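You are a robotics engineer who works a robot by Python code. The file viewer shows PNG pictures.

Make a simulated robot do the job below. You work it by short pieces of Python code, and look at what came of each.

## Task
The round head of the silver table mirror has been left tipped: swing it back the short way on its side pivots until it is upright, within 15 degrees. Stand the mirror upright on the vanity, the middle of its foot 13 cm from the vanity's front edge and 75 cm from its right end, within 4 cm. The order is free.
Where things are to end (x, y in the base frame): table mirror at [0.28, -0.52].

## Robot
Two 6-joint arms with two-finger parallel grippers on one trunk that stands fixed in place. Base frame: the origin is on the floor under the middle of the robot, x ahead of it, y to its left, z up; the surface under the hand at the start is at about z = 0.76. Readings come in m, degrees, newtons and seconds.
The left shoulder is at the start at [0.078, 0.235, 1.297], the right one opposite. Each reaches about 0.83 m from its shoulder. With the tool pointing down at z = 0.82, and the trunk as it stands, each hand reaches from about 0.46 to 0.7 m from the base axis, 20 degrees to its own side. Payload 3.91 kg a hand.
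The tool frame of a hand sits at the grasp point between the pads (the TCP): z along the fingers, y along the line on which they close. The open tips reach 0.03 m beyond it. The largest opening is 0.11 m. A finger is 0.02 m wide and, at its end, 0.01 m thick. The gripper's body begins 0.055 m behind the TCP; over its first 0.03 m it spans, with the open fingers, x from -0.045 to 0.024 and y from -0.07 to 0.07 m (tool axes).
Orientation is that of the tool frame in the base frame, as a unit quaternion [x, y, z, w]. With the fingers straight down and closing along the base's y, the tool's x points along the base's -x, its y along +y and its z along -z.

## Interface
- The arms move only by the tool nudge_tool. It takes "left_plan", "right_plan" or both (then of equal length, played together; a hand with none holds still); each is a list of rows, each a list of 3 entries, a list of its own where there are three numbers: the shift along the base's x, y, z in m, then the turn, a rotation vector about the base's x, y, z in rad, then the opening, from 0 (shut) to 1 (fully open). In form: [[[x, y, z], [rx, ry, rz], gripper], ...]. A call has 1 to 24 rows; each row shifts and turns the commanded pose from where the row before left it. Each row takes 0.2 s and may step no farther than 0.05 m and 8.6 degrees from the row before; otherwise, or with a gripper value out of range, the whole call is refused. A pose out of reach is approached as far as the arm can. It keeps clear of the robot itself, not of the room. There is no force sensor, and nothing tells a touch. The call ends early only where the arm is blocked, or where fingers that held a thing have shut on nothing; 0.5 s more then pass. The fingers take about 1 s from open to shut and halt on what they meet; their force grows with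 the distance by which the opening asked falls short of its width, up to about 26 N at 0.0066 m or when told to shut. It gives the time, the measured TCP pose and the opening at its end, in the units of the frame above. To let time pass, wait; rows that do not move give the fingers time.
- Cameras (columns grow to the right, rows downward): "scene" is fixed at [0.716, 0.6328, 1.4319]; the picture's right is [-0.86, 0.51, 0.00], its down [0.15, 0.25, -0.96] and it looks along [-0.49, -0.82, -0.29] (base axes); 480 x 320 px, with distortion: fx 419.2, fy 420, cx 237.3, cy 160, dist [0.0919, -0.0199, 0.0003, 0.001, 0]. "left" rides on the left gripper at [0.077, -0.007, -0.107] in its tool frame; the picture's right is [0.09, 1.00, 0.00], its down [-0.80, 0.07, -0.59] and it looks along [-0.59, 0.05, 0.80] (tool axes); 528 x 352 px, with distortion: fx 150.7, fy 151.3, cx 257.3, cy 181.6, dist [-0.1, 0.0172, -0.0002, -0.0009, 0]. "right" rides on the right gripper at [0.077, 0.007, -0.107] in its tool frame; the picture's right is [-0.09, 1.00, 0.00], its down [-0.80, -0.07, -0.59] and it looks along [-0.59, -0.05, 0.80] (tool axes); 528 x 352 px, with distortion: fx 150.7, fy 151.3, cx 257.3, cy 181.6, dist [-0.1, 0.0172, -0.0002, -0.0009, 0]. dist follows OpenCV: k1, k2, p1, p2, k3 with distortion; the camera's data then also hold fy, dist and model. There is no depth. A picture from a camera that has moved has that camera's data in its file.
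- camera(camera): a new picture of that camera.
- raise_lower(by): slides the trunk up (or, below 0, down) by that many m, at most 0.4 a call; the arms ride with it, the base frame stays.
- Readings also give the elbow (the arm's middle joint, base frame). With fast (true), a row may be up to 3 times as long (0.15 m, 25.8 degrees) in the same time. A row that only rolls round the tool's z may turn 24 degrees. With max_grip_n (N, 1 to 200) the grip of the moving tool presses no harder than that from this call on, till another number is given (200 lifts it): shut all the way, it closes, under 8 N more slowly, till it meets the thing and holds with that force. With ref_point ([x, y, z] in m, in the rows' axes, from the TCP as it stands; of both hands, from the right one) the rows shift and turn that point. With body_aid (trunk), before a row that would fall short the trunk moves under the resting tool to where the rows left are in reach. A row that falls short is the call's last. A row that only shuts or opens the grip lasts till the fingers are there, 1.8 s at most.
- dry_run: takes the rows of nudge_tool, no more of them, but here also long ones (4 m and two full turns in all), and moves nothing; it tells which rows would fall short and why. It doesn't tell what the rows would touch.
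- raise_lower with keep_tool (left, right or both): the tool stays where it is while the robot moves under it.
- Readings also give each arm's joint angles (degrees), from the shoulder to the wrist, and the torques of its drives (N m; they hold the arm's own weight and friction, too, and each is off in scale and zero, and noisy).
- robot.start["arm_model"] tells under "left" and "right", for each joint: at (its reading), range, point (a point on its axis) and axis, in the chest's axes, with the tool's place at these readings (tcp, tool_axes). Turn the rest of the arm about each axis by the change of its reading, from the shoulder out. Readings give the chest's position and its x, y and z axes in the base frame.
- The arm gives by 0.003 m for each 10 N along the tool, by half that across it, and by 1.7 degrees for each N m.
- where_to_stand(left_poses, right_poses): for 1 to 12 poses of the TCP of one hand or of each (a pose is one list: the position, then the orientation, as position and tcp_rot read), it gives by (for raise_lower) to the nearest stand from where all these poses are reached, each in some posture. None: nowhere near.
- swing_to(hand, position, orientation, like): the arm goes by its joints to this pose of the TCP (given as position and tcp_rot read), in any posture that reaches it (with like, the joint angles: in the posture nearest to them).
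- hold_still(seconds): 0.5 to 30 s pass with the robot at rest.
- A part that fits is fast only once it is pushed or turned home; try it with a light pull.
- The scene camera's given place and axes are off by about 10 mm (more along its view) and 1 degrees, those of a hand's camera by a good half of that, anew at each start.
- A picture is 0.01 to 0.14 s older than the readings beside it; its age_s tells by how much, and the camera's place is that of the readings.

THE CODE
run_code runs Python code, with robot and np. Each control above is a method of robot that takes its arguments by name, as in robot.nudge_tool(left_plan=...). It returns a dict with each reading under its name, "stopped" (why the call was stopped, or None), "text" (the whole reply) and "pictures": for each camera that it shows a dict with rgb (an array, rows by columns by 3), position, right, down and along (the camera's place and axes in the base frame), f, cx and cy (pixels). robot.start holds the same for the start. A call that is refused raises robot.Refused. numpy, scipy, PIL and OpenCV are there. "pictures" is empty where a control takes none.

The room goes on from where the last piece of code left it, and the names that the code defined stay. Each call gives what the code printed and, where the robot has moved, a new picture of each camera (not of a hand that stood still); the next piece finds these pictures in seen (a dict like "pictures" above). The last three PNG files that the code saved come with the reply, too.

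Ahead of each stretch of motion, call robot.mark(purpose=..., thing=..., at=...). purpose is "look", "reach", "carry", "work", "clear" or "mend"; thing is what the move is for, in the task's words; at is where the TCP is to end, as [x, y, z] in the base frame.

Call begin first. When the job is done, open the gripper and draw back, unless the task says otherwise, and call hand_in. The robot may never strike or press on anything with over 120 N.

Request:
begin()

```text
The code runs in /workdir/runs/start0.
clock: 0.0
left_position: [0.3104, 0.3175, 1.2003]
left_tcp_rot: [0.0, 1.0, 0.0, 0.0]
left_opening: 0.11
left_joint angles: [-5.5, 145.3, 0.0, 140.1, 128.7, -46.4, 35.6]
left_joint torques: [5.69, 7.15, -0.41, -2.26, 0.01, -0.01, 0.06]
left_elbow: [0.12, 0.4365, 1.5814]
right_position: [0.3616, -0.4952, 1.3261]
right_tcp_rot: [0.0, 1.0, 0.001, -0.001]
right_opening: 0.1101
right_joint angles: [20.0, 112.9, 0.0, 102.2, 117.0, -104.1, 16.7]
right_joint torques: [8.51, 11.09, 0.26, -2.33, 0.09, -0.06, 0.05]
right_elbow: [0.0889, -0.5546, 1.4368]
trunk travel left (down, up): [-0.792, 0.148]
chest position: [0.0016, -0.0016, 1.2973]
chest axes: [[1.0, 0.0002, -0.0023], [-0.0002, 1.0, 0.0008], [0.0023, -0.0008, 1.0]]
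at 0 s; pictures: scene, right, left
```

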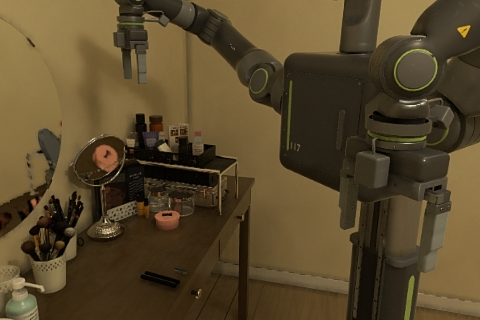

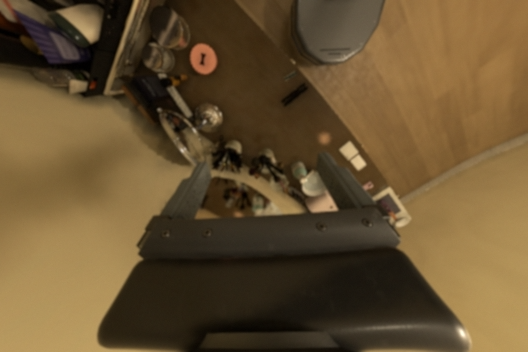

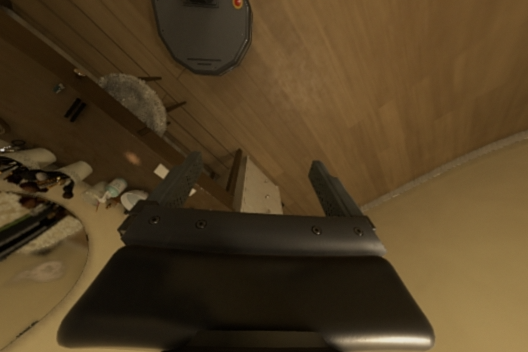

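```python
from PIL import Image
import cv2, json
S=robot.start
print(S.keys())
for k,p in S['pictures'].items():
    print(k,{a:(b if a!='rgb' else b.shape) for a,b in p.items()})
print(S['arm_model'])
def up(rgb,box,s,name):
    im=Image.fromarray(rgb).crop(box); im=im.resize((int(im.width*s),int(im.height*s)),Image.BICUBIC); im.save(name)
up(S['pictures']['scene']['rgb'],(0,80,270,320),4,'a.png')
up(S['pictures']['right']['rgb'],(100,0,420,240),4,'b.png')
up(S['pictures']['scene']['rgb'],(55,120,155,250),8,'c.png')
```

```text
dict_keys(['stopped', 'text', 'clock', 'left_position', 'left_tcp_rot', 'left_opening', 'left_joint angles', 'left_joint torques', 'left_elbow', 'right_position', 'right_tcp_rot', 'right_opening', 'right_joint angles', 'right_joint torques', 'right_elbow', 'trunk travel left (down, up)', 'chest position', 'chest axes', 'pictures', 'arm_model'])
scene {'position': array([0.716 , 0.6328, 1.4319]), 'right': array([-0.8585,  0.5128,  0.    ]), 'down': array([ 0.1477,  0.2473, -0.9576]), 'along': array([-0.4911, -0.8221, -0.288 ]), 'f': 419.2, 'cx': 237.3, 'cy': 160.0, 'fy': 420.0, 'dist': array([ 0.0919, -0.0199,  0.0003,  0.001 ,  0.    ]), 'model': 'radial', 'age_s': 0.066, 'rgb': (320, 480, 3)}
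right {'position': array([ 0.2865, -0.4876,  1.4331]), 'right': array([8.900e-02, 9.961e-01, 1.000e-04]), 'down': array([ 0.8016, -0.0717,  0.5935]), 'along': array([ 0.5911, -0.0527, -0.8048]), 'f': 150.7, 'cx': 257.3, 'cy': 181.6, 'fy': 151.3, 'dist': array([-0.1   ,  0.0172, -0.0002, -0.0009,  0.    ]), 'model': 'radial', 'age_s': 0.035, 'rgb': (352, 528, 3)}
left {'position': array([0.2335, 0.314 , 1.3085]), 'right': array([-8.92e-02,  9.96e-01,  5.00e-04]), 'down': array([0.8015, 0.0715, 0.5936]), 'along': array([ 0.5913,  0.0533, -0.8048]), 'f': 150.7, 'cx': 257.3, 'cy': 181.6, 'fy': 151.3, 'dist': array([-0.1   ,  0.0172, -0.0002, -0.0009,  0.    ]), 'model': 'radial', 'age_s': 0.048, 'rgb': (352, 528, 3)}
{'left': {'at': [-5.49, 145.34, 0.0, 140.13, 128.74, -46.4, 35.62], 'range': [[-66.0, 170.0], [-23.0, 147.0], [0.0, 0.0], [2.0, 144.0], [-164.0, 164.0], [-115.0, 115.0], [-172.0, 172.0]], 'point': [[0.0771, 0.1661, 0.0002], [0.0754, 0.2361, 0.0002], [0.0818, 0.2959, 0.0863], [0.1166, 0.4361, 0.2852], [0.1876, 0.4045, 0.2306], [0.3042, 0.3212, 0.0951], [0.3044, 0.3212, 0.0401]], 'axis': [[0.0006, -0.9691, -0.2466], [0.9956, 0.0236, -0.0904], [0.0, 0.0, 0.0], [-0.0709, 0.8212, -0.5662], [-0.5915, 0.4225, 0.6868], [-0.5822, -0.8131, -0.0012], [-0.0039, 0.0013, 1.0]], 'slides': [False, False, False, False, False, False, False], 'tcp': [0.305, 0.321, -0.0949], 'tool_axes': [[-1.0, -0.0003, -0.0039], [-0.0003, 1.0, -0.0013], [0.0039, -0.0013, -1.0]]}, 'right': {'at': [20.03, 112.87, 0.0, 102.24, 117.05, -104.06, 16.65], 'range': [[-66.0, 170.0], [-23.0, 147.0], [0.0, 0.0], [2.0, 144.0], [-164.0, 164.0], [-115.0, 115.0], [-172.0, 172.0]], 'point': [[0.0771, -0.1639, 0.0005], [0.083, -0.2337, 0.0016], [0.0776, -0.3306, 0.0415], [0.0836, -0.5551, 0.1415], [0.1728, -0.5469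, 0.1731], [0.3558, -0.4919, 0.2216], [0.356, -0.492, 0.1666]], 'axis': [[-0.0006, -0.9687, 0.2482], [-0.9387, -0.085, -0.334], [0.0, 0.0, 0.0], [-0.3407, 0.3746, 0.8623], [0.9284, 0.2788, 0.2457], [0.2871, -0.9579, 0.0022], [0.0034, -0.0013, -1.0]], 'slides': [False, False, False, False, False, False, False], 'tcp': [0.3565, -0.4922, 0.0316], 'tool_axes': [[-1.0, -0.0005, -0.0034], [-0.0005, 1.0, -0.0013], [0.0034, -0.0013, -1.0]]}}
at 0 s; pictures: a.png, b.png, c.png
```

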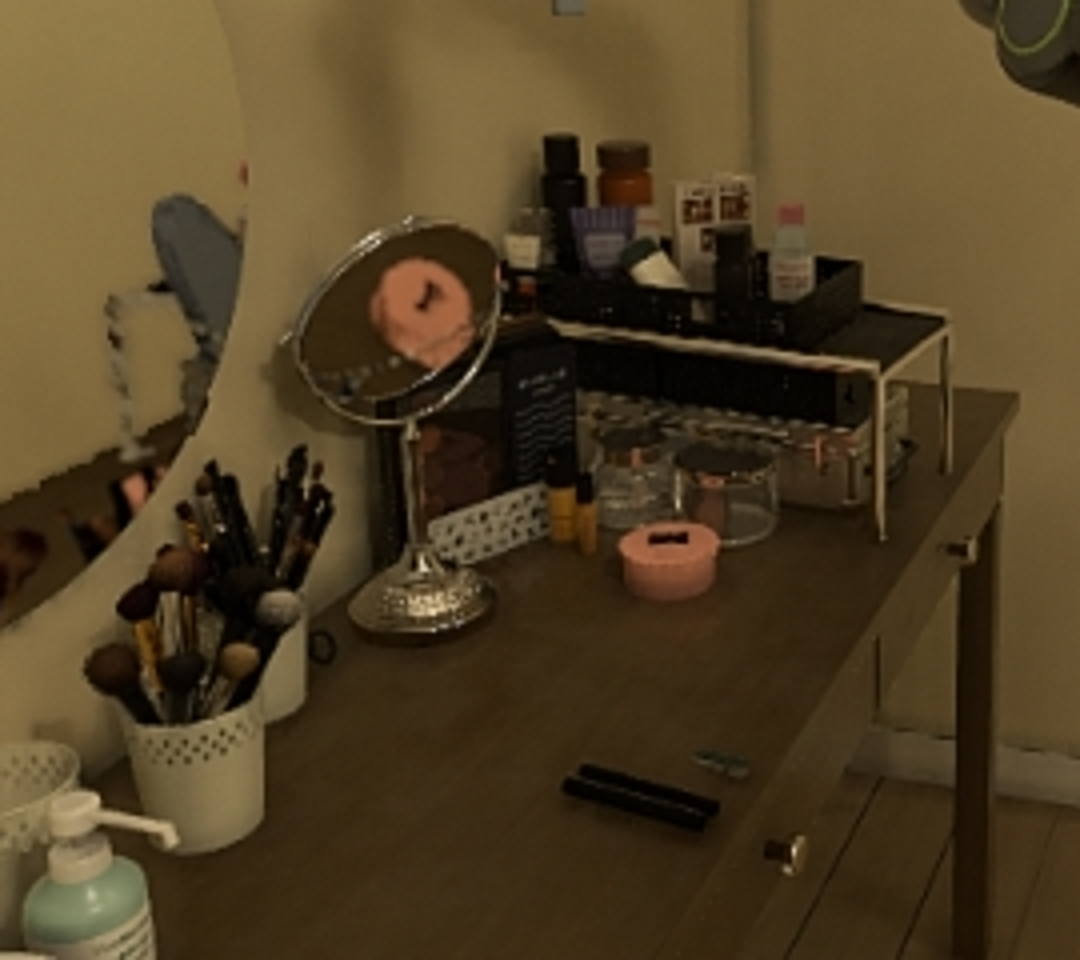

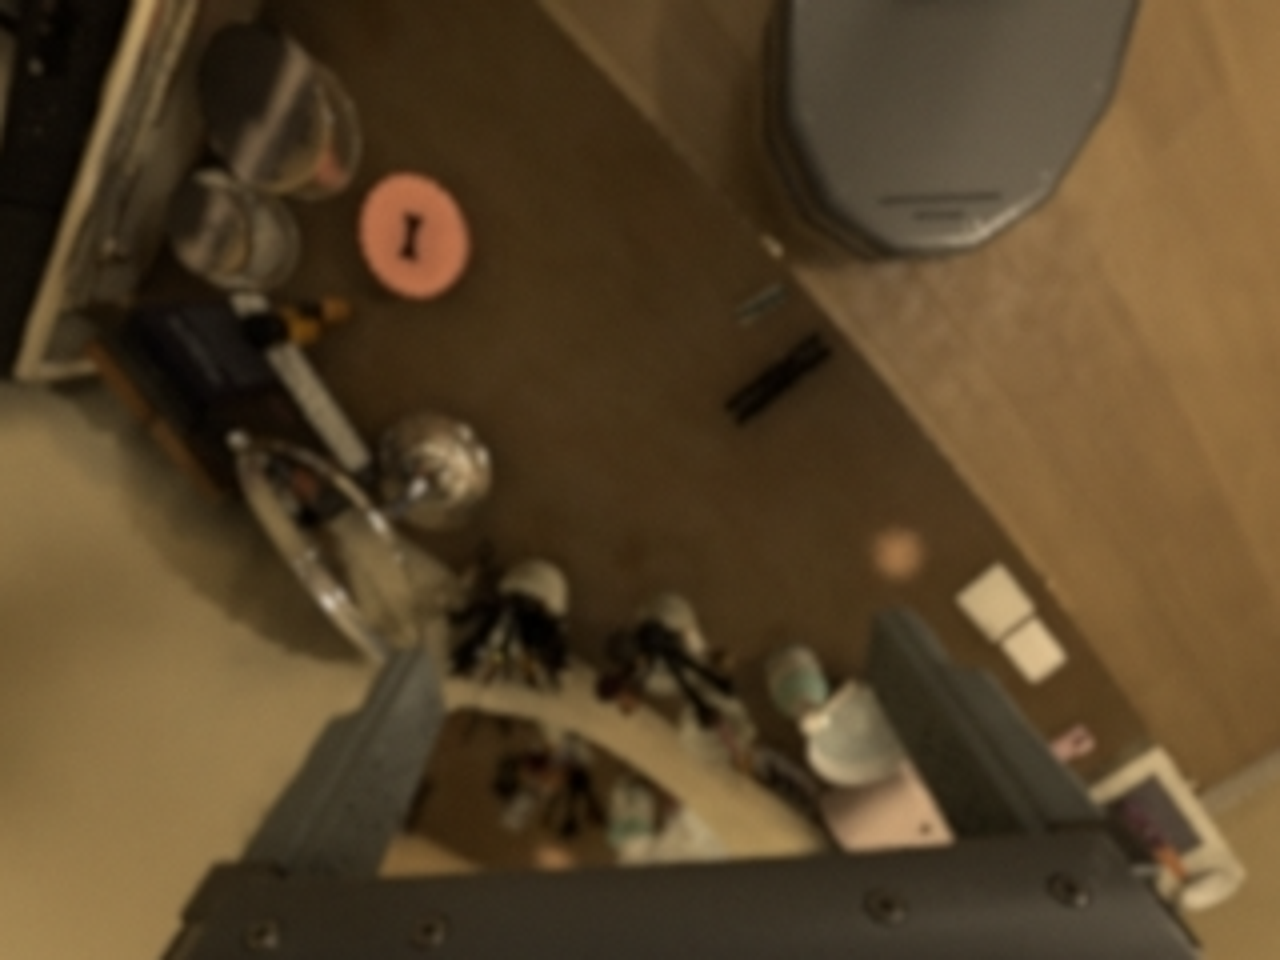

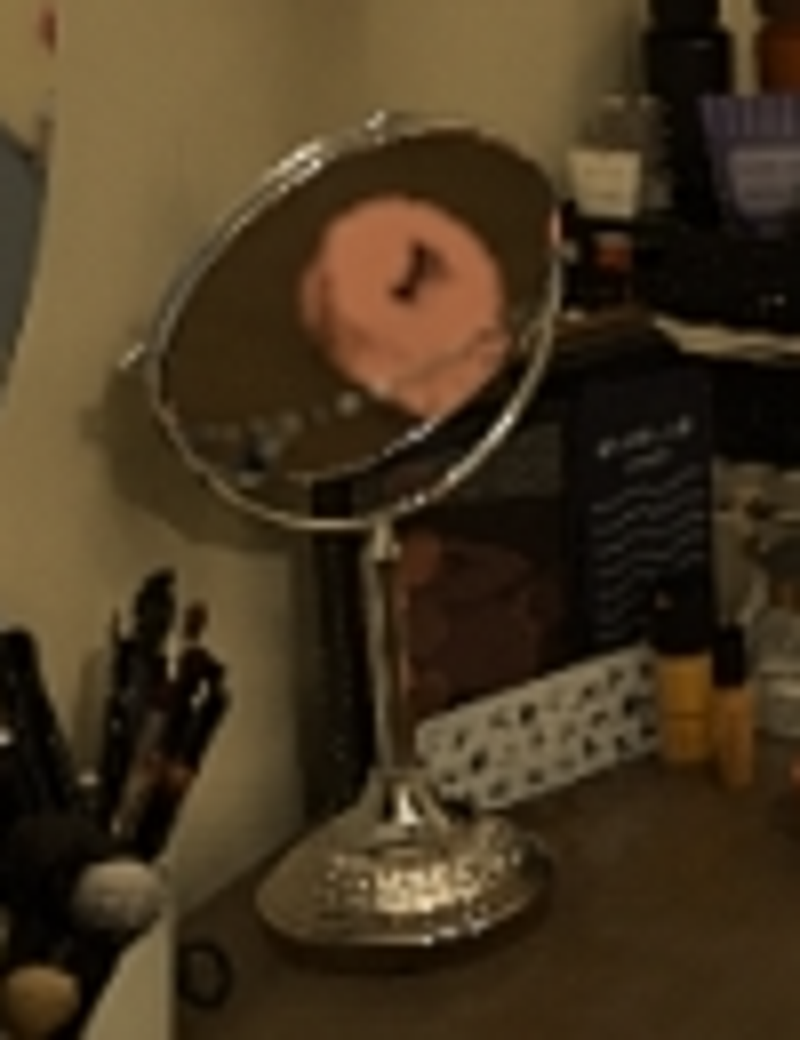

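```python
from scipy.spatial.transform import Rotation as Rot
from scipy.optimize import least_squares
def KD(p):
    return np.array([[p['f'],0,p['cx']],[0,p.get('fy',p['f']),p['cy']],[0,0,1.]]), np.array(p['dist'],float)
def RM(p): return np.array([p['right'],p['down'],p['along']],float)
def ray(p,uv):
    K,D=KD(p)
    n=cv2.undistortPointsIter(np.array([[uv]],float),K,D,None,None,(cv2.TERM_CRITERIA_COUNT|cv2.TERM_CRITERIA_EPS,100,1e-9))[0,0]
    d=RM(p).T@np.array([n[0],n[1],1.]); return np.array(p['position'],float), d/np.linalg.norm(d)
def proj(p,X):
    K,D=KD(p); X=np.atleast_2d(np.array(X,float))
    c=(X-p['position'])@RM(p).T
    return cv2.projectPoints(c.reshape(-1,1,3),np.zeros(3),np.zeros(3),K,D)[0].reshape(-1,2)
def onz(p,uv,z):
    o,d=ray(p,uv); return o+d*(z-o[2])/d[2]
def tri(*obs):
    A=np.zeros((3,3));b=np.zeros(3);rs=[]
    for p,uv in obs:
        o,d=ray(p,uv);M=np.eye(3)-np.outer(d,d);A+=M;b+=M@o;rs.append((o,M))
    X=np.linalg.solve(A,b); return X.round(4),[round(float(np.linalg.norm(M@(X-o))),4) for o,M in rs]
sc=S['pictures']['scene'];r0=S['pictures']['right'];l0=S['pictures']['left']
def A(u,v): return (u/4-0.5,80+v/4-0.5)
def B(u,v): return (100+u/4-0.5,v/4-0.5)
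def C(u,v): return (55+u/8-0.5,120+v/8-0.5)
print('pink',tri((sc,A(668,539)),(r0,B(411,236))))
print('pen ends',tri((sc,A(572,780)),(r0,B(733,412))),tri((sc,A(712,815)),(r0,B(823,343))))
print('foot cone',tri((sc,C(402,800)),(r0,B(420,487))))
print('foot ctr',onz(sc,C(404,900),0.77),onz(r0,B(435,470),0.77))
print('pivot R',tri((sc,C(560,222)),(r0,B(238,438))))
print('edge sc',[onz(sc,A(*q),0.76).round(3) for q in [(1018,393),(880,615),(665,950)]])
print('edge r',[onz(r0,B(*q),0.76).round(3) for q in [(540,0),(790,275),(1040,585),(1150,740)]])
print('target px',proj(sc,[0.28,-0.52,0.76]),proj(r0,[0.28,-0.52,0.76]))
up(r0['rgb'],(140,85,240,185),10,'a.png')
up(l0['rgb'],(0,0,264,240),4,'b.png')
```

```text
pink (array([ 0.2234, -0.6663,  0.8215]), [0.0067, 0.0067])
pen ends (array([ 0.3978, -0.3985,  0.7812]), [0.0107, 0.0107]) (array([ 0.3361, -0.3106,  0.7814]), [0.0049, 0.0049])
foot cone (array([ 0.4247, -0.7097,  0.8311]), [0.0062, 0.0062])
foot ctr [ 0.42516678 -0.74919348  0.77      ] [ 0.41669715 -0.70822102  0.77      ]
pivot R (array([ 0.3336, -0.728 ,  1.064 ]), [0.0083, 0.0083])
edge sc [array([-0.346, -0.986,  0.76 ]), array([ 0.082, -0.551,  0.76 ]), array([ 0.41 , -0.224,  0.76 ])]
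edge r [array([ 0.067, -0.539,  0.76 ]), array([ 0.273, -0.337,  0.76 ]), array([ 0.607, -0.008,  0.76 ]), array([0.873, 0.255, 0.76 ])]
target px [[169.83214396 251.67360323]] [[248.49128596  74.41784266]]
at 0 s; pictures: a.png, b.png
```

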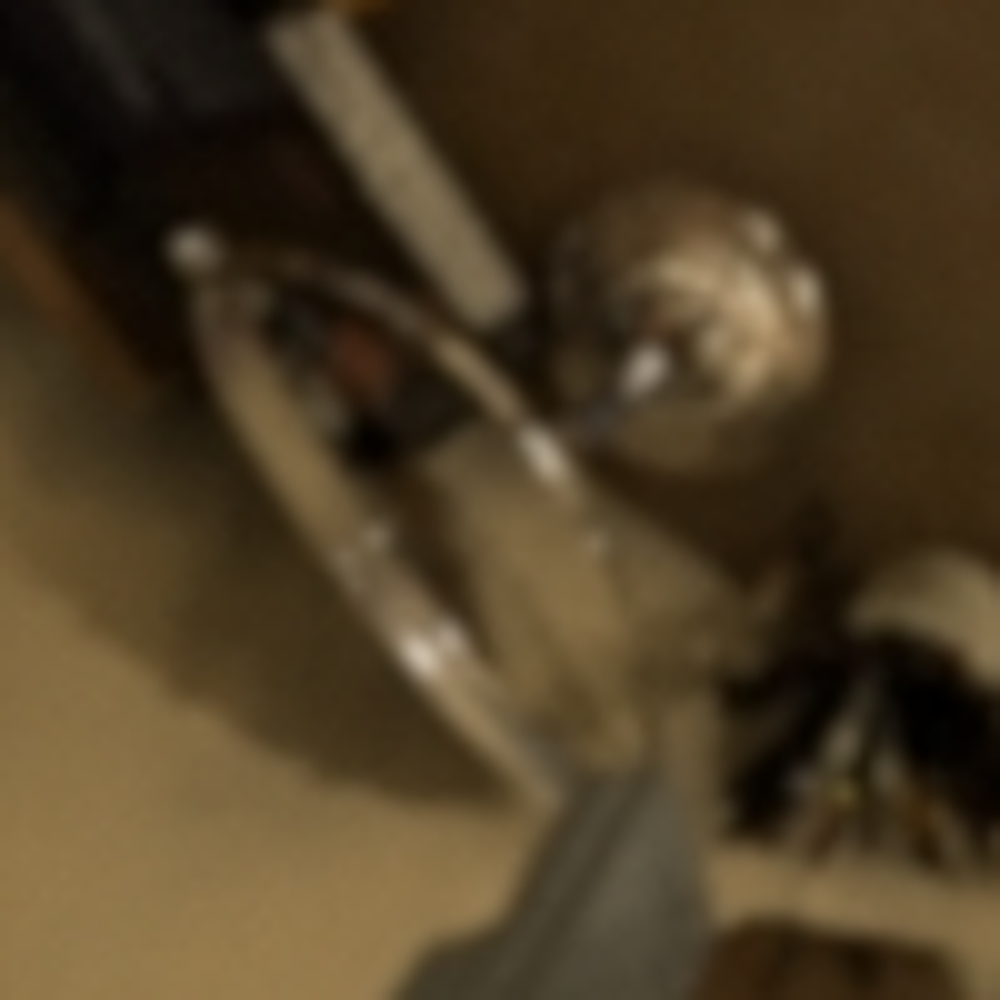

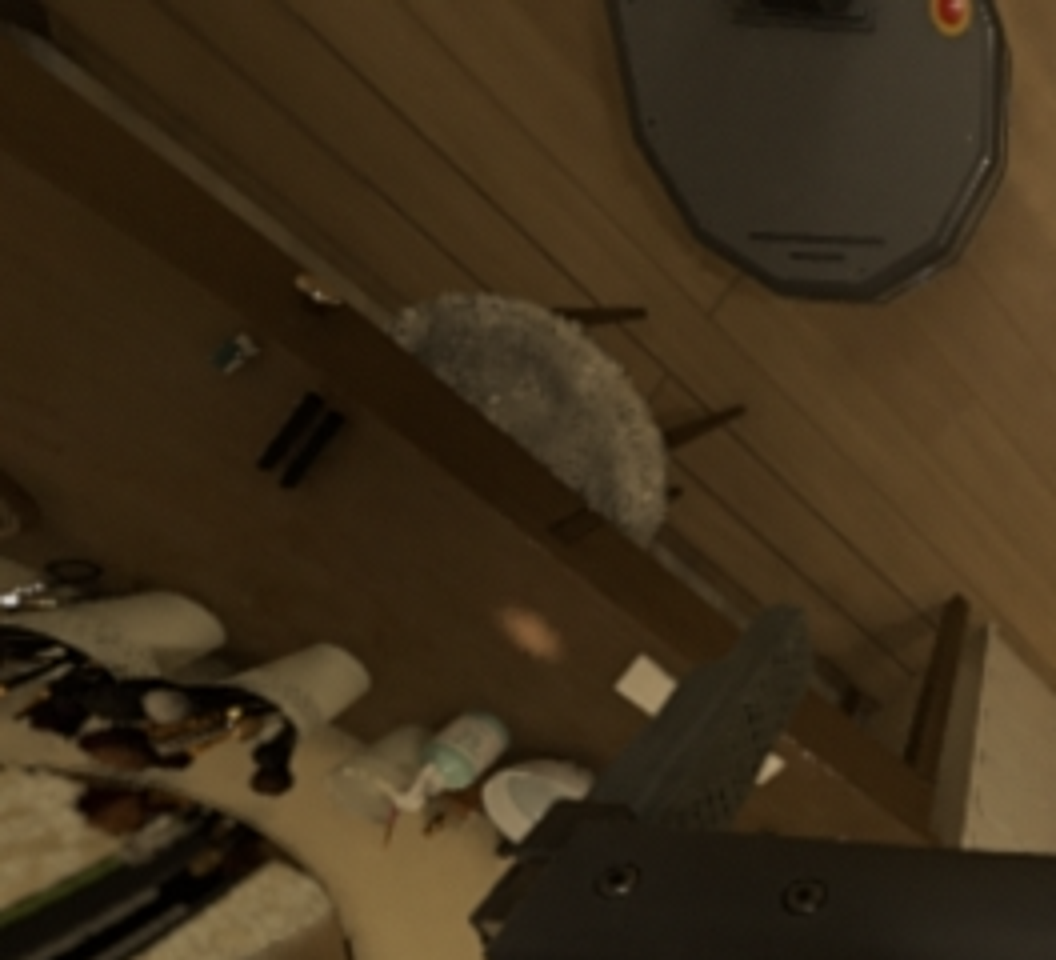

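```python
def snap(cam,n=6):
    ps=[robot.camera(camera=cam)['pictures'][cam] for _ in range(n)]
    p=dict(ps[-1]); p['rgb']=np.mean([q['rgb'].astype(float) for q in ps],0).round().astype(np.uint8); return p
sc=snap('scene');r0=snap('right',4)
from PIL import ImageDraw
def view(p,box,s,name,pts=None,gam=0.7,grid=10,lines=None):
    a=(255*(p['rgb']/255.)**gam).astype(np.uint8)
    im=Image.fromarray(a).crop(box); im=im.resize((int(im.width*s),int(im.height*s)),Image.BICUBIC)
    d=ImageDraw.Draw(im)
    T=lambda u,v:((u+.5-box[0])*s,(v+.5-box[1])*s)
    if grid:
        for u in range((box[0]//grid+1)*grid,box[2],grid):
            x=T(u,0)[0]; d.line([(x,0),(x,8)],fill='cyan'); d.text((x+2,8),str(u),fill='cyan')
        for v in range((box[1]//grid+1)*grid,box[3],grid):
            y=T(0,v)[1]; d.line([(0,y),(8,y)],fill='cyan'); d.text((10,y-5),str(v),fill='cyan')
    if pts is not None:
        for P,c in pts:
            for u,v in proj(p,P):
                x,y=T(u,v); d.ellipse([x-1.5,y-1.5,x+1.5,y+1.5],fill=c)
    im.save(name)
view(sc,(55,120,155,250),8,'a.png')
view(sc,(90,0,190,100),8,'b.png')
view(sc,(0,0,480,320),3,'c.png',grid=20)
```

```text
at 0 s; pictures: a.png, b.png, c.png
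```

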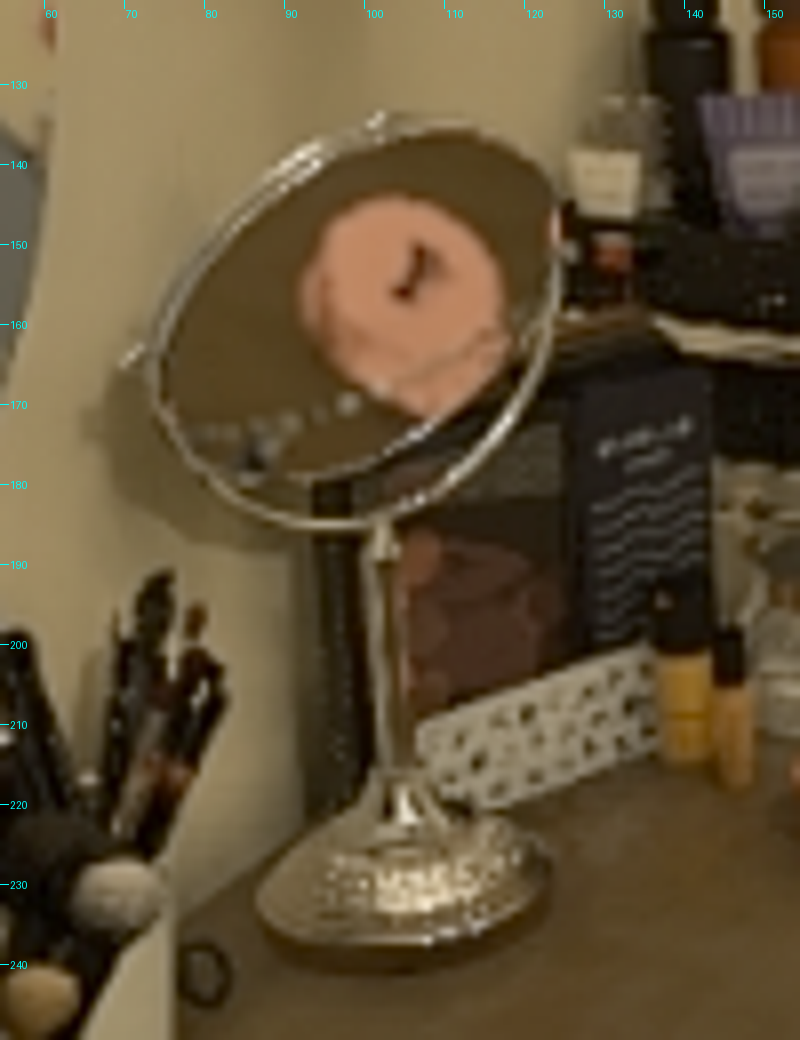

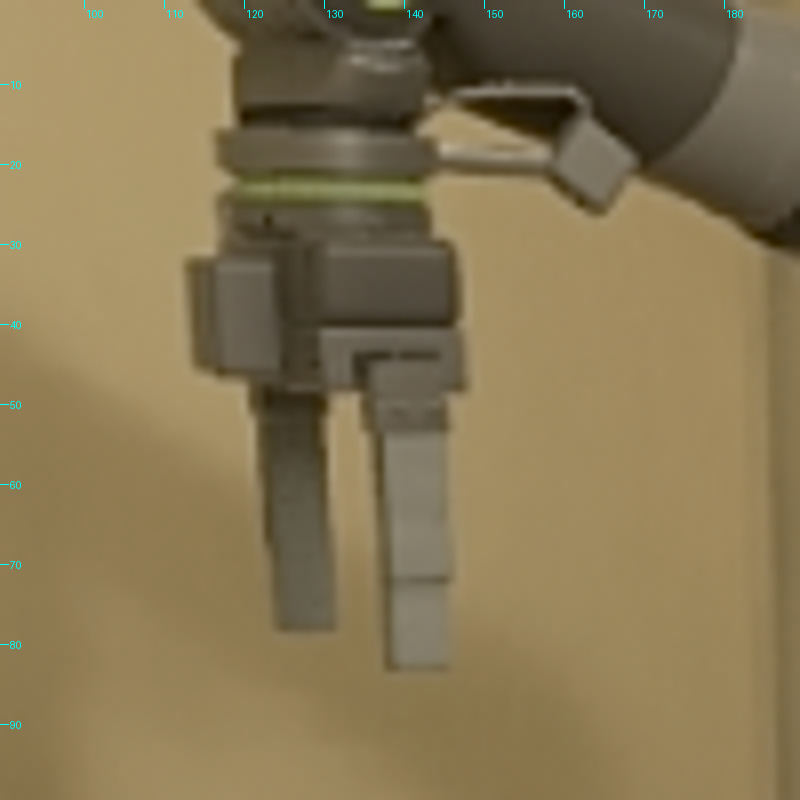

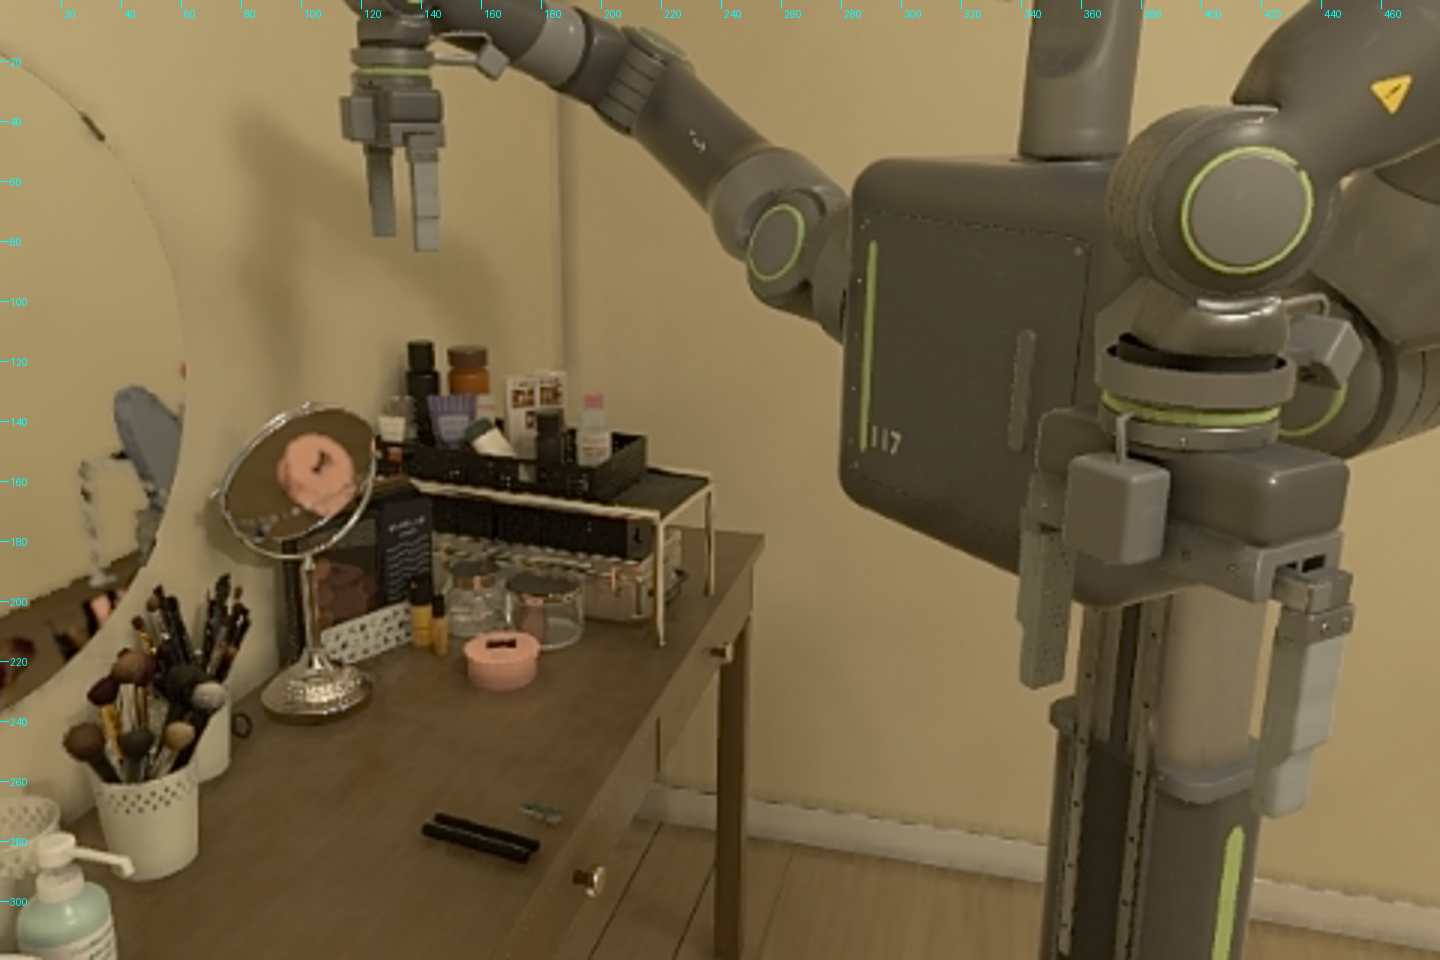

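```python
def adj(p,x):
    q=dict(p); R=Rot.from_rotvec(x[3:6]).as_matrix()
    q['position']=np.array(p['position'])+x[:3]
    for k in('right','down','along'): q[k]=R@np.array(p[k])
    return q
known=[([0.3616,-0.4302,1.2961],(141.9,83.0)),([0.3616,-0.5502,1.2961],(127.7,78.2)),([0.3104,0.3775,1.1703],(427,270.0)),([0.3104,0.2575,1.1703],(346.5,227.3))]
for X,uv in known: print(proj(sc,X),uv)
def L(u,v): return (u/4-.5,v/4-.5)
def F3(u,v): return (u/3-.5,v/3-.5)
ties=[{'s':A(668,539),'r':B(411,236)},
 {'s':F3(429,824),'r':B(733,412),'l':L(275,476)},
 {'s':F3(533,852),'r':B(823,343),'l':L(327,406)},
 {'s':F3(597,880),'r':B(772,244),'l':L(312,286)}]
X0=[[0.2234,-0.6663,0.81],[0.40,-0.39,0.77],[0.336,-0.31,0.77],[0.25,-0.33,0.71]]
def res(x):
    cs={'s':adj(sc,x[:6]),'r':adj(r0,x[6:12]),'l':adj(l0,x[12:18])}
    r=[x[:3]/.008,x[3:6]/.012,x[6:9]/.004,x[9:12]/.007,x[12:15]/.004,x[15:18]/.007]
    for i,(X,uv) in enumerate(known): r.append((proj(cs['s'],X)[0]-uv)/(0.7 if i<2 else 1.5))
    for i,t in enumerate(ties):
        for k,uv in t.items(): r.append((proj(cs[k],x[18+3*i:21+3*i])[0]-uv)/(0.6 if i<3 else 1.5))
    r.append([(x[23]-0.767)/.005,(x[26]-0.767)/.005])
    return np.concatenate(r)
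o=least_squares(res,np.r_[np.zeros(18),np.ravel(X0)]);print(o.cost,o.x.reshape(-1,3).round(4))
xs=o.x[:6]; scA=adj(sc,xs); rA=adj(r0,o.x[6:12])
print('edge sc',[onz(scA,A(*q),0.76).round(3) for q in [(1018,393),(880,615),(665,950)]])
print('edge r',[onz(rA,B(*q),0.76).round(3) for q in [(540,0),(790,275),(1040,585),(1150,740)]])
print('back edge',onz(scA,C(180,920),0.76),onz(scA,C(280,848),0.76))
print('foot ctr',onz(scA,C(404,888),0.772),onz(rA,B(435,470),0.772))
print('pivot R',tri((scA,C(566,252)),(rA,B(238,438))))
```

```text
[[143.84707358  87.99539765]] (141.9, 83.0)
[[129.55707448  83.28189881]] (127.7, 78.2)
[[430.04916137 273.25270148]] (427, 270.0)
[[350.39515931 231.1281345 ]] (346.5, 227.3)
5.157933199395199 [[-9.000e-04 -7.000e-04 -3.900e-03]
 [ 1.100e-02  7.300e-03 -1.800e-03]
 [ 1.600e-03 -1.200e-03  1.300e-03]
 [-2.300e-03 -4.200e-03 -8.000e-04]
 [-1.000e-04 -9.000e-04  7.000e-04]
 [-2.300e-03 -6.000e-04 -1.200e-03]
 [ 2.185e-01 -6.724e-01  8.017e-01]
 [ 3.981e-01 -3.969e-01  7.682e-01]
 [ 3.349e-01 -3.069e-01  7.678e-01]
 [ 2.494e-01 -3.458e-01  6.891e-01]]
edge sc [array([-0.333, -0.945,  0.76 ]), array([ 0.085, -0.522,  0.76 ]), array([ 0.407, -0.203,  0.76 ])]
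edge r [array([ 0.071, -0.542,  0.76 ]), array([ 0.278, -0.34 ,  0.76 ]), array([ 0.613, -0.01 ,  0.76 ]), array([0.88 , 0.254, 0.76 ])]
back edge [ 0.50436721 -0.75709345  0.76      ] [ 0.45353871 -0.80606543  0.76      ]
foot ctr [ 0.42245004 -0.71478481  0.772     ] [ 0.42100773 -0.71116677  0.772     ]
pivot R (array([ 0.3304, -0.7458,  1.0327]), [0.0024, 0.0024])
at 0 s; pictures: none, as the robot has not moved
```

```python
def mframe(yaw,tilt):
    a=np.array([np.cos(yaw),np.sin(yaw),0]); f=np.array([-np.sin(yaw),np.cos(yaw),0]); z=np.array([0,0,1.])
    u=z*np.cos(tilt)+f*np.sin(tilt); n=f*np.cos(tilt)-z*np.sin(tilt)
    return a,f,u,n
def circ(c,e1,e2,r,t0=0,t1=2*np.pi,n=200):
    t=np.linspace(t0,t1,n)[:,None]; return np.array(c)+r*(np.cos(t)*e1+np.sin(t)*e2)
def dcurve(p,P,uvs):
    q=proj(p,P); out=[]
    a=q[:-1];b=q[1:];ab=b-a
    for uv in uvs:
        t=np.clip(((uv-a)*ab).sum(1)/((ab**2).sum(1)+1e-12),0,1); out.append(np.linalg.norm(a+t[:,None]*ab-uv,axis=1).min())
    return np.array(out)
def D(u,v): return (140+u/10-.5,85+v/10-.5)
rim=np.array([C(*q) for q in [(158,370),(185,290),(250,208),(330,152),(430,128),(500,142),(545,185),(552,260),(500,365),(420,430),(350,468),(290,478),(215,462),(172,420)]])
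yoke=np.array([C(*q) for q in [(155,400),(205,470),(260,510),(330,525),(420,503),(480,455),(520,400),(550,320)]])
yokeR=np.array([D(*q) for q in [(270,258),(370,295),(460,360),(540,455),(600,545)]])
topR=np.array([D(*q) for q in [(222,320),(265,420),(360,555),(435,650),(520,745)]])
Z=np.array([0,0,1.])
def res(x):
    c=x[:3];a,f,u,n=mframe(x[3],x[4]);R=x[5];Ry=x[6]
    r=[dcurve(scA,circ(c+n*.005,a,u,R),rim),dcurve(scA,circ(c,a,-Z,Ry,0,np.pi),yoke),dcurve(rA,circ(c,a,-Z,Ry,0,np.pi),yokeR),dcurve(rA,circ(c,a,u,R,0,np.pi),topR)]
    r.append(proj(scA,c+a*x[7])[0]-C(133,358)); r.append(proj(scA,c-a*x[7])[0]-C(566,252)); r.append(proj(rA,c-a*x[7])[0]-D(195,250))
    r.append([proj(scA,[c[0],c[1],0.772])[0][0]-C(404,888)[0]]); r.append(proj(rA,[c[0],c[1],0.772])[0]-D(688,328))
    return np.concatenate(r)
o=least_squares(res,[0.42,-0.71,1.03,0.6,0.6,0.085,0.09,0.1],x_scale=[.01,.01,.01,.1,.1,.01,.01,.01]);m=o.x
print(o.cost,m.round(4),np.degrees(m[3:5]))
def model(c,yaw,tilt,R=m[5],Ry=m[6],H=m[2]-0.76):
    a,f,u,n=mframe(yaw,tilt);c=np.array(c)
    return [(circ(c+n*.005,a,u,R,n=50),'red'),(circ(c,a,-Z,Ry,0,np.pi,25),'lime'),(circ(c-Z*H,a,f,0.06,n=40),'yellow'),(np.array([c-Z*(H-h) for h in np.arange(0,0.2,0.02)]),'cyan')]
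view(scA,(55,120,155,250),8,'a.png',model(m[:3],m[3],m[4]))
view(rA,(140,85,240,185),9,'b.png',model(m[:3],m[3],m[4]))
```

```text
5.829707132893727 [ 0.4213 -0.714   1.0321  0.3453  0.4128  0.0862  0.0913  0.0955] [19.7816074  23.65114382]
at 0 s; pictures: a.png, b.png
```

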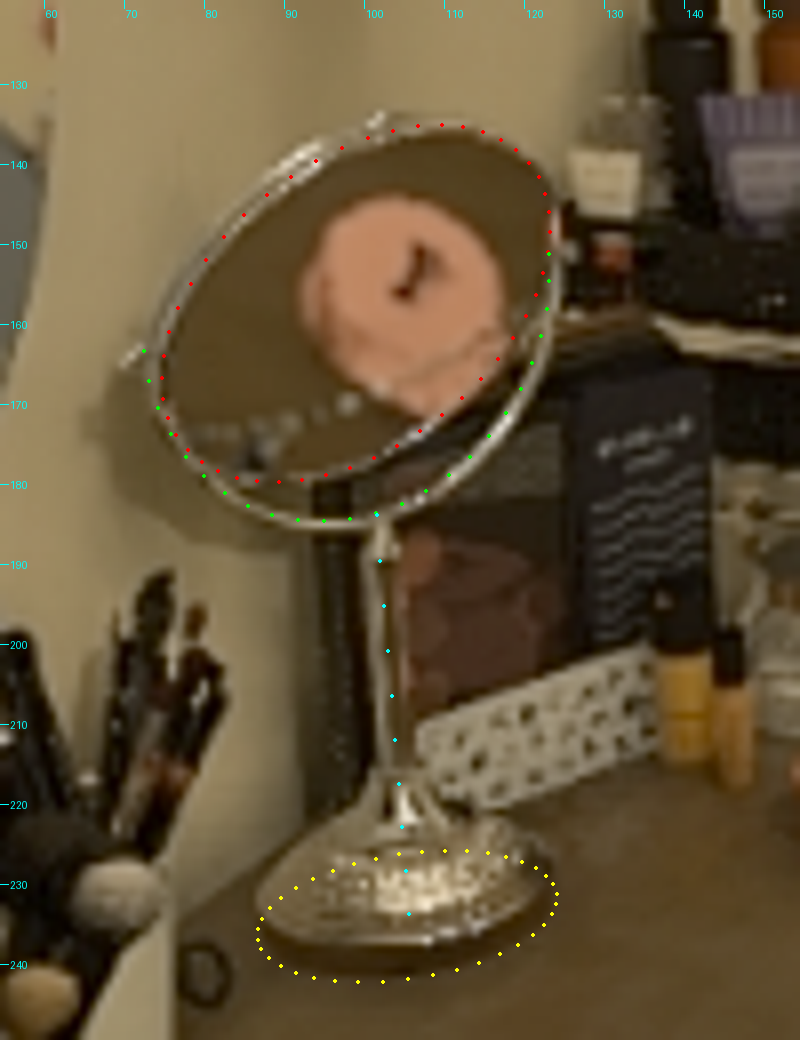

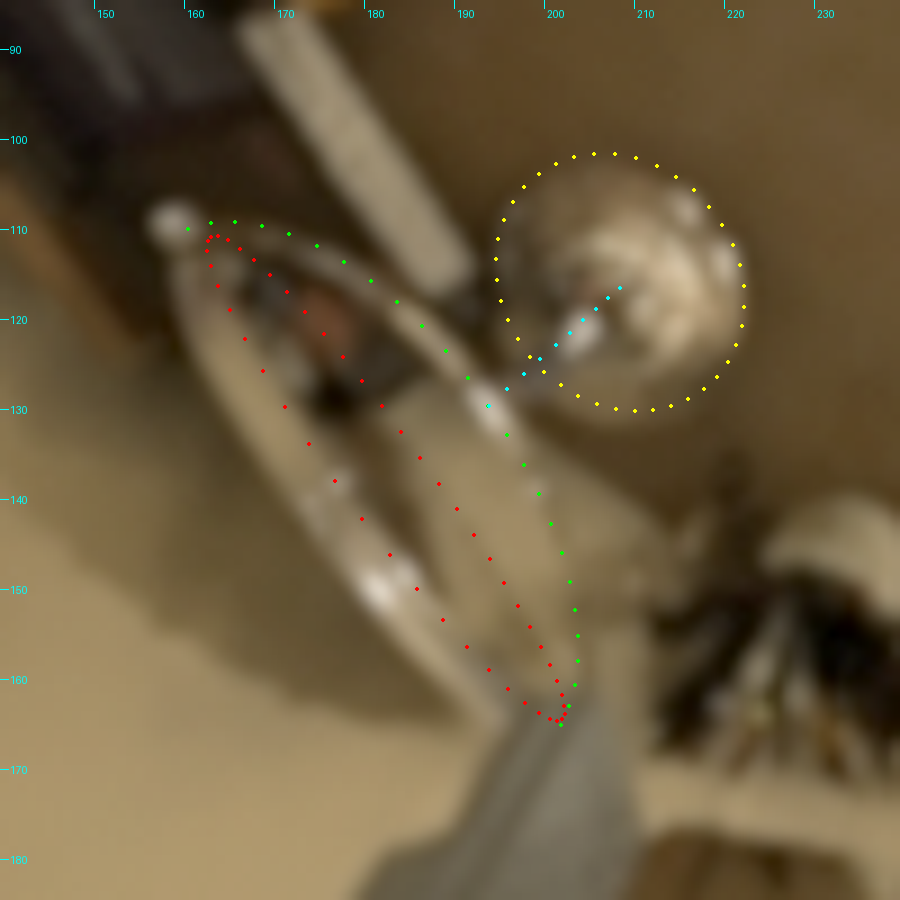

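```python
AM=S['arm_model']['right']; chest=np.array(S['chest position']); CA=np.array(S['chest axes']).T
def fk(q,dz=0):
    T=np.eye(4); pts=[]
    for i in range(7):
        p=np.array(AM['point'][i]); pts.append(T[:3,:3]@p+T[:3,3])
        if i==2: continue
        ax=np.array(AM['axis'][i]); R=Rot.from_rotvec(ax/np.linalg.norm(ax)*np.radians(q[i]-AM['at'][i])).as_matrix()
        M=np.eye(4);M[:3,:3]=R;M[:3,3]=p-R@p;T=T@M
    W=lambda v: CA@v+chest+Z*dz
    return W(T[:3,:3]@AM['tcp']+T[:3,3]), CA@T[:3,:3]@np.array(AM['tool_axes']).T,[W(p) for p in pts]
idx=[0,1,3,4,5,6]; lo=np.array(AM['range'])[idx,0];hi=np.array(AM['range'])[idx,1]
def full(x): q=np.zeros(7);q[idx]=x;return q
def ik(P,R,q0,dz=0):
    def r(x):
        p,Rr,_=fk(full(x),dz); return np.r_[p-P,0.3*Rot.from_matrix(Rr@R.T).as_rotvec()]
    o=least_squares(r,np.clip(np.array(q0)[idx],lo+.01,hi-.01),bounds=(lo,hi),max_nfev=60); return full(o.x),np.linalg.norm(o.fun)
def allik(P,R,dz=0,n=14):
    out=[];rng=np.random.default_rng(0)
    for _ in range(n):
        q,e=ik(P,R,full(rng.uniform(lo,hi)),dz)
        if e<1e-3 and not any(np.abs(q-k).max()<3 for k in out): out.append(q)
    return out
def Rstem(yaw,pitch,camup):
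    a,f,_,_=mframe(np.radians(yaw),0);p=np.radians(pitch)
    z=-f*np.cos(p)-Z*np.sin(p); x=(-f*np.sin(p)+Z*np.cos(p))*(1 if camup else -1)
    return np.array([x,np.cross(z,x),z]).T
def Rhead(yaw,tilt,side,sgn):
    a,f,u,n=mframe(np.radians(yaw),np.radians(tilt));s=np.radians(side)
    z=-(u*np.cos(s)+a*np.sin(s)); y=n*sgn
    return np.array([np.cross(y,z),y,z]).T
np.set_printoptions(suppress=True,precision=4,linewidth=160)
print(fk(S['right_joint angles'])[0])
for cu in(1,0):
  for nm,P,yw in(('pick',[.4213,-.714,.9],25),('place',[.28,-.52,.9],25),('back',[.25,-.456,.93],25)):
    for q in allik(np.array(P),Rstem(yw,20,cu)): print(cu,nm,q.round(0),'elbow',fk(q)[2][3].round(2))
cT=np.array([.28,-.52,1.032])
for yw in(20,):
 for sg in(1,-1):
  for t in(24,0):
    R=Rhead(yw,t,0,sg)
    for q in allik(cT-R[:,2]*.085,R): print('head',yw,sg,t,q.round(0),'elbow',fk(q)[2][3].round(2))
```

```text
[ 0.3582 -0.4942  1.3278]
1 pick [ -4.  45.   0.  75. 151.  51.  92.] elbow [ 0.08 -0.48  1.05]
1 pick [ -4.  45.   0.  75. -29. -51. -88.] elbow [ 0.08 -0.48  1.05]
1 place [-29.  23.   0. 115. 131.  67.  87.] elbow [-0.08 -0.36  1.01]
1 place [-29.  23.   0. 115. -49. -67. -93.] elbow [-0.08 -0.36  1.01]
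1 back [-35.   9.   0. 126. 123.  65.  78.] elbow [-0.12 -0.28  1.01]
1 back [ -35.    9.    0.  126.  -57.  -65. -102.] elbow [-0.12 -0.28  1.01]
0 pick [ -4.  45.   0.  75. 151.  51. -88.] elbow [ 0.08 -0.48  1.05]
0 pick [ -4.  45.   0.  75. -29. -51.  92.] elbow [ 0.08 -0.48  1.05]
0 place [-29.  23.   0. 115. 131.  67. -93.] elbow [-0.08 -0.36  1.01]
0 place [-29.  23.   0. 115. -49. -67.  87.] elbow [-0.08 -0.36  1.01]
0 back [ -35.    9.    0.  126.  123.   65. -102.] elbow [-0.12 -0.28  1.01]
0 back [-35.   9.   0. 126. -57. -65.  78.] elbow [-0.12 -0.28  1.01]
at 0 s; pictures: none, as the robot has not moved
```

```python
import time
t0=time.time()
cP=np.array([.4213,-.714,1.032])
def marg(q): return np.minimum(q[idx]-lo,hi-q[idx]).min()
for nm,c,yws in(('T',cT,(20,42)),('P',cP,(20,))):
 for yw in yws:
  for dz in(0,-0.15,-0.3,0.14):
   for side in(-50,-25,0,25,50):
    R=Rhead(yw,24,side,1)
    for q in allik(c-R[:,2]*.09,R,dz,n=4):
        q2=q;ok=True
        for t in(12,0):
            R2=Rhead(yw,t,side,1);q2,e=ik(c-R2[:,2]*.09,R2,q2,dz);ok&=e<1e-3
        q3,e=ik(c-R2[:,2]*.15,R2,q2,dz);ok&=e<1e-3
        if ok and q[5]<0: print(nm,yw,dz,side,q.round(0),q2.round(0),round(min(marg(q),marg(q2),marg(q3))),fk(q,dz)[2][3].round(2))
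print(time.time()-t0)
```

```text
P 20 0.14 -50 [ -29.   73.    0.   67.  159.  -29. -121.] [ -9.  70.   0.  41. 138. -63. -95.] 5 [-0.   -0.57  1.35]
9.03023076057434
at 0 s; pictures: none, as the robot has not moved
```

```python
t0=time.time()
seeds=[[-20,70,0,110,0,70,0],[-20,70,0,110,120,-70,0],[-20,120,0,110,-60,70,100],[-20,120,0,110,-60,70,-100]]
def sols(P,R,dz):
    out=[]
    for s in seeds:
        q,e=ik(P,R,s,dz)
        if e<1e-3 and not any(np.abs(q-k).max()<3 for k in out): out.append(q)
    return out
for nm,c,yws in(('T',cT,(20,42)),('P',cP,(20,))):
 for yw in yws:
  for dz in(0,-0.15,-0.3):
   for side in(-50,-25,0,25,50):
    for sg in (1,-1):
     R=Rhead(yw,24,side,sg)
     for q in sols(c-R[:,2]*.09,R,dz):
        q2=q;ok=True
        for t in(12,0):
            R2=Rhead(yw,t,side,sg);q2,e=ik(c-R2[:,2]*.09,R2,q2,dz);ok&=e<1e-3
        q3,e=ik(c-R2[:,2]*.14,R2,q2,dz);ok&=e<1e-3
        print(nm,yw,dz,side,sg,ok,q.round(0),q2.round(0),round(min(marg(q),marg(q2),marg(q3))),fk(q,dz)[2][3].round(2))
print(time.time()-t0)
```

```text
T 20 -0.15 25 1 True [ -6. 136.   0. 125. 108. -90.  16.] [  -6.  126.    0.  106.  120. -100.   -8.] 10 [ 0.12 -0.48  1.4 ]
T 20 -0.15 25 1 False [  -6.  136.    0.  125.  -72.   90. -164.] [  10.  109.    0.  113.  -68.  115. -172.] 0 [ 0.12 -0.48  1.4 ]
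T 20 -0.15 25 -1 True [ -6. 136.   0. 125. -72.  89.  16.] [ -6. 126.   0. 106. -60. 100.  -8.] 10 [ 0.12 -0.48  1.4 ]
T 20 -0.3 25 1 False [   8.  146.    0.  108.  120. -105.   -4.] [  -1.  140.    0.   88.  131. -114.  -24.] 0 [ 0.07 -0.43  1.29]
T 20 -0.3 25 -1 False [  8. 146.   0. 108. -60. 105.  -4.] [ -1. 140.   0.  88. -49. 114. -24.] 0 [ 0.07 -0.43  1.29]
T 42 0 25 1 True [-37. 140.   0. 139.  73. -61.  33.] [-34. 135.   0. 119. 107. -63. -14.] 5 [ 0.21 -0.47  1.52]
T 42 0 25 1 False [ -37.  140.    0.  139. -107.   61. -147.] [ -38.  139.    0.  129.  -87.   56. -172.] 0 [ 0.21 -0.47  1.52]
T 42 0 25 -1 True [ -37.  140.    0.  139. -107.   61.   33.] [-34. 135.   0. 119. -73.  63. -14.] 5 [ 0.21 -0.47  1.52]
T 42 -0.3 25 1 False [  23.  138.    0.  119.  112. -107.  -17.] [   6.  140.    0.   97.  125. -111.  -39.] 0 [ 0.03 -0.47  1.25]
T 42 -0.3 25 1 False [ 23. 138.   0. 119. -68. 107. 163.] [  6. 140.   0.  97. -55. 111. 141.] 0 [ 0.03 -0.47  1.25]
T 42 -0.3 25 -1 False [ 23. 138.   0. 119. -68. 107. -17.] [  6. 140.   0.  97. -55. 110. -39.] 0 [ 0.03 -0.47  1.25]
T 42 -0.3 25 -1 False [  23.  138.    0.  119.  112. -107.  163.] [   6.  140.    0.   97.  125. -110.  141.] 0 [ 0.03 -0.47  1.25]
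P 20 0 0 1 False [-40. 123.   0.  89.  98. -43. -13.] [-65. 135.   0.  55. 164. -60. -65.] 0 [ 0.15 -0.54  1.45]
P 20 0 0 1 True [ -3.  91.   0.  91.  68. -79. -17.] [  27.   76.    0.   56.   66. -105.  -47.] 4 [ 0.09 -0.59  1.3 ]
P 20 0 0 1 False [-40. 123.   0.  89. -82.  43. 167.] [-66. 135.   0.  54. -14.  61. 113.] 0 [ 0.15 -0.54  1.45]
P 20 0 0 -1 False [-40. 123.   0.  89. -82.  43. -13.] [-66. 135.   0.  54. -14.  61. -67.] 0 [ 0.15 -0.54  1.45]
P 20 0 0 -1 False [-40. 123.   0.  89.  98. -43. 167.] [-65. 135.   0.  55. 164. -60. 115.] 0 [ 0.15 -0.54  1.45]
P 20 -0.15 25 1 False [-47. 147.   0.  65. 124. -73. -29.] [-66. 147.   0.  33. 152. -93. -62.] 0 [ 0.25 -0.45  1.36]
P 20 -0.15 25 1 False [-47. 147.   0.  65. -56.  73. 151.] [-66. 147.   0.  33. -28.  93. 118.] 0 [ 0.25 -0.45  1.36]
P 20 -0.15 25 -1 False [-47. 147.   0.  65. -56.  73. -29.] [-66. 147.   0.  33. -28.  93. -62.] 0 [ 0.25 -0.45  1.36]
P 20 -0.15 25 -1 False [-47. 147.   0.  65. 124. -73. 151.] [-66. 147.   0.  33. 152. -93. 118.] 0 [ 0.25 -0.45  1.36]
P 20 -0.3 0 1 False [ -9. 133.   0.  65. 115. -83. -41.] [ -57.  141.    0.    8.  162. -111.  -72.] 2 [ 0.12 -0.49  1.23]
P 20 -0.3 0 1 False [ -9. 133.   0.  65. -65.  83. 139.] [-57. 141.   0.   7. -18. 111. 108.] 2 [ 0.12 -0.49  1.23]
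P 20 -0.3 0 -1 False [ -9. 133.   0.  65. -65.  83. -41.] [-57. 141.   0.   7. -18. 111. -72.] 2 [ 0.12 -0.49  1.23]
P 20 -0.3 0 -1 False [ -9. 133.   0.  65. 115. -83. 139.] [ -57.  141.    0.    8.  162. -111.  108.] 2 [ 0.12 -0.49  1.23]
12.728477001190186
at 0 s; pictures: none, as the robot has not moved
```

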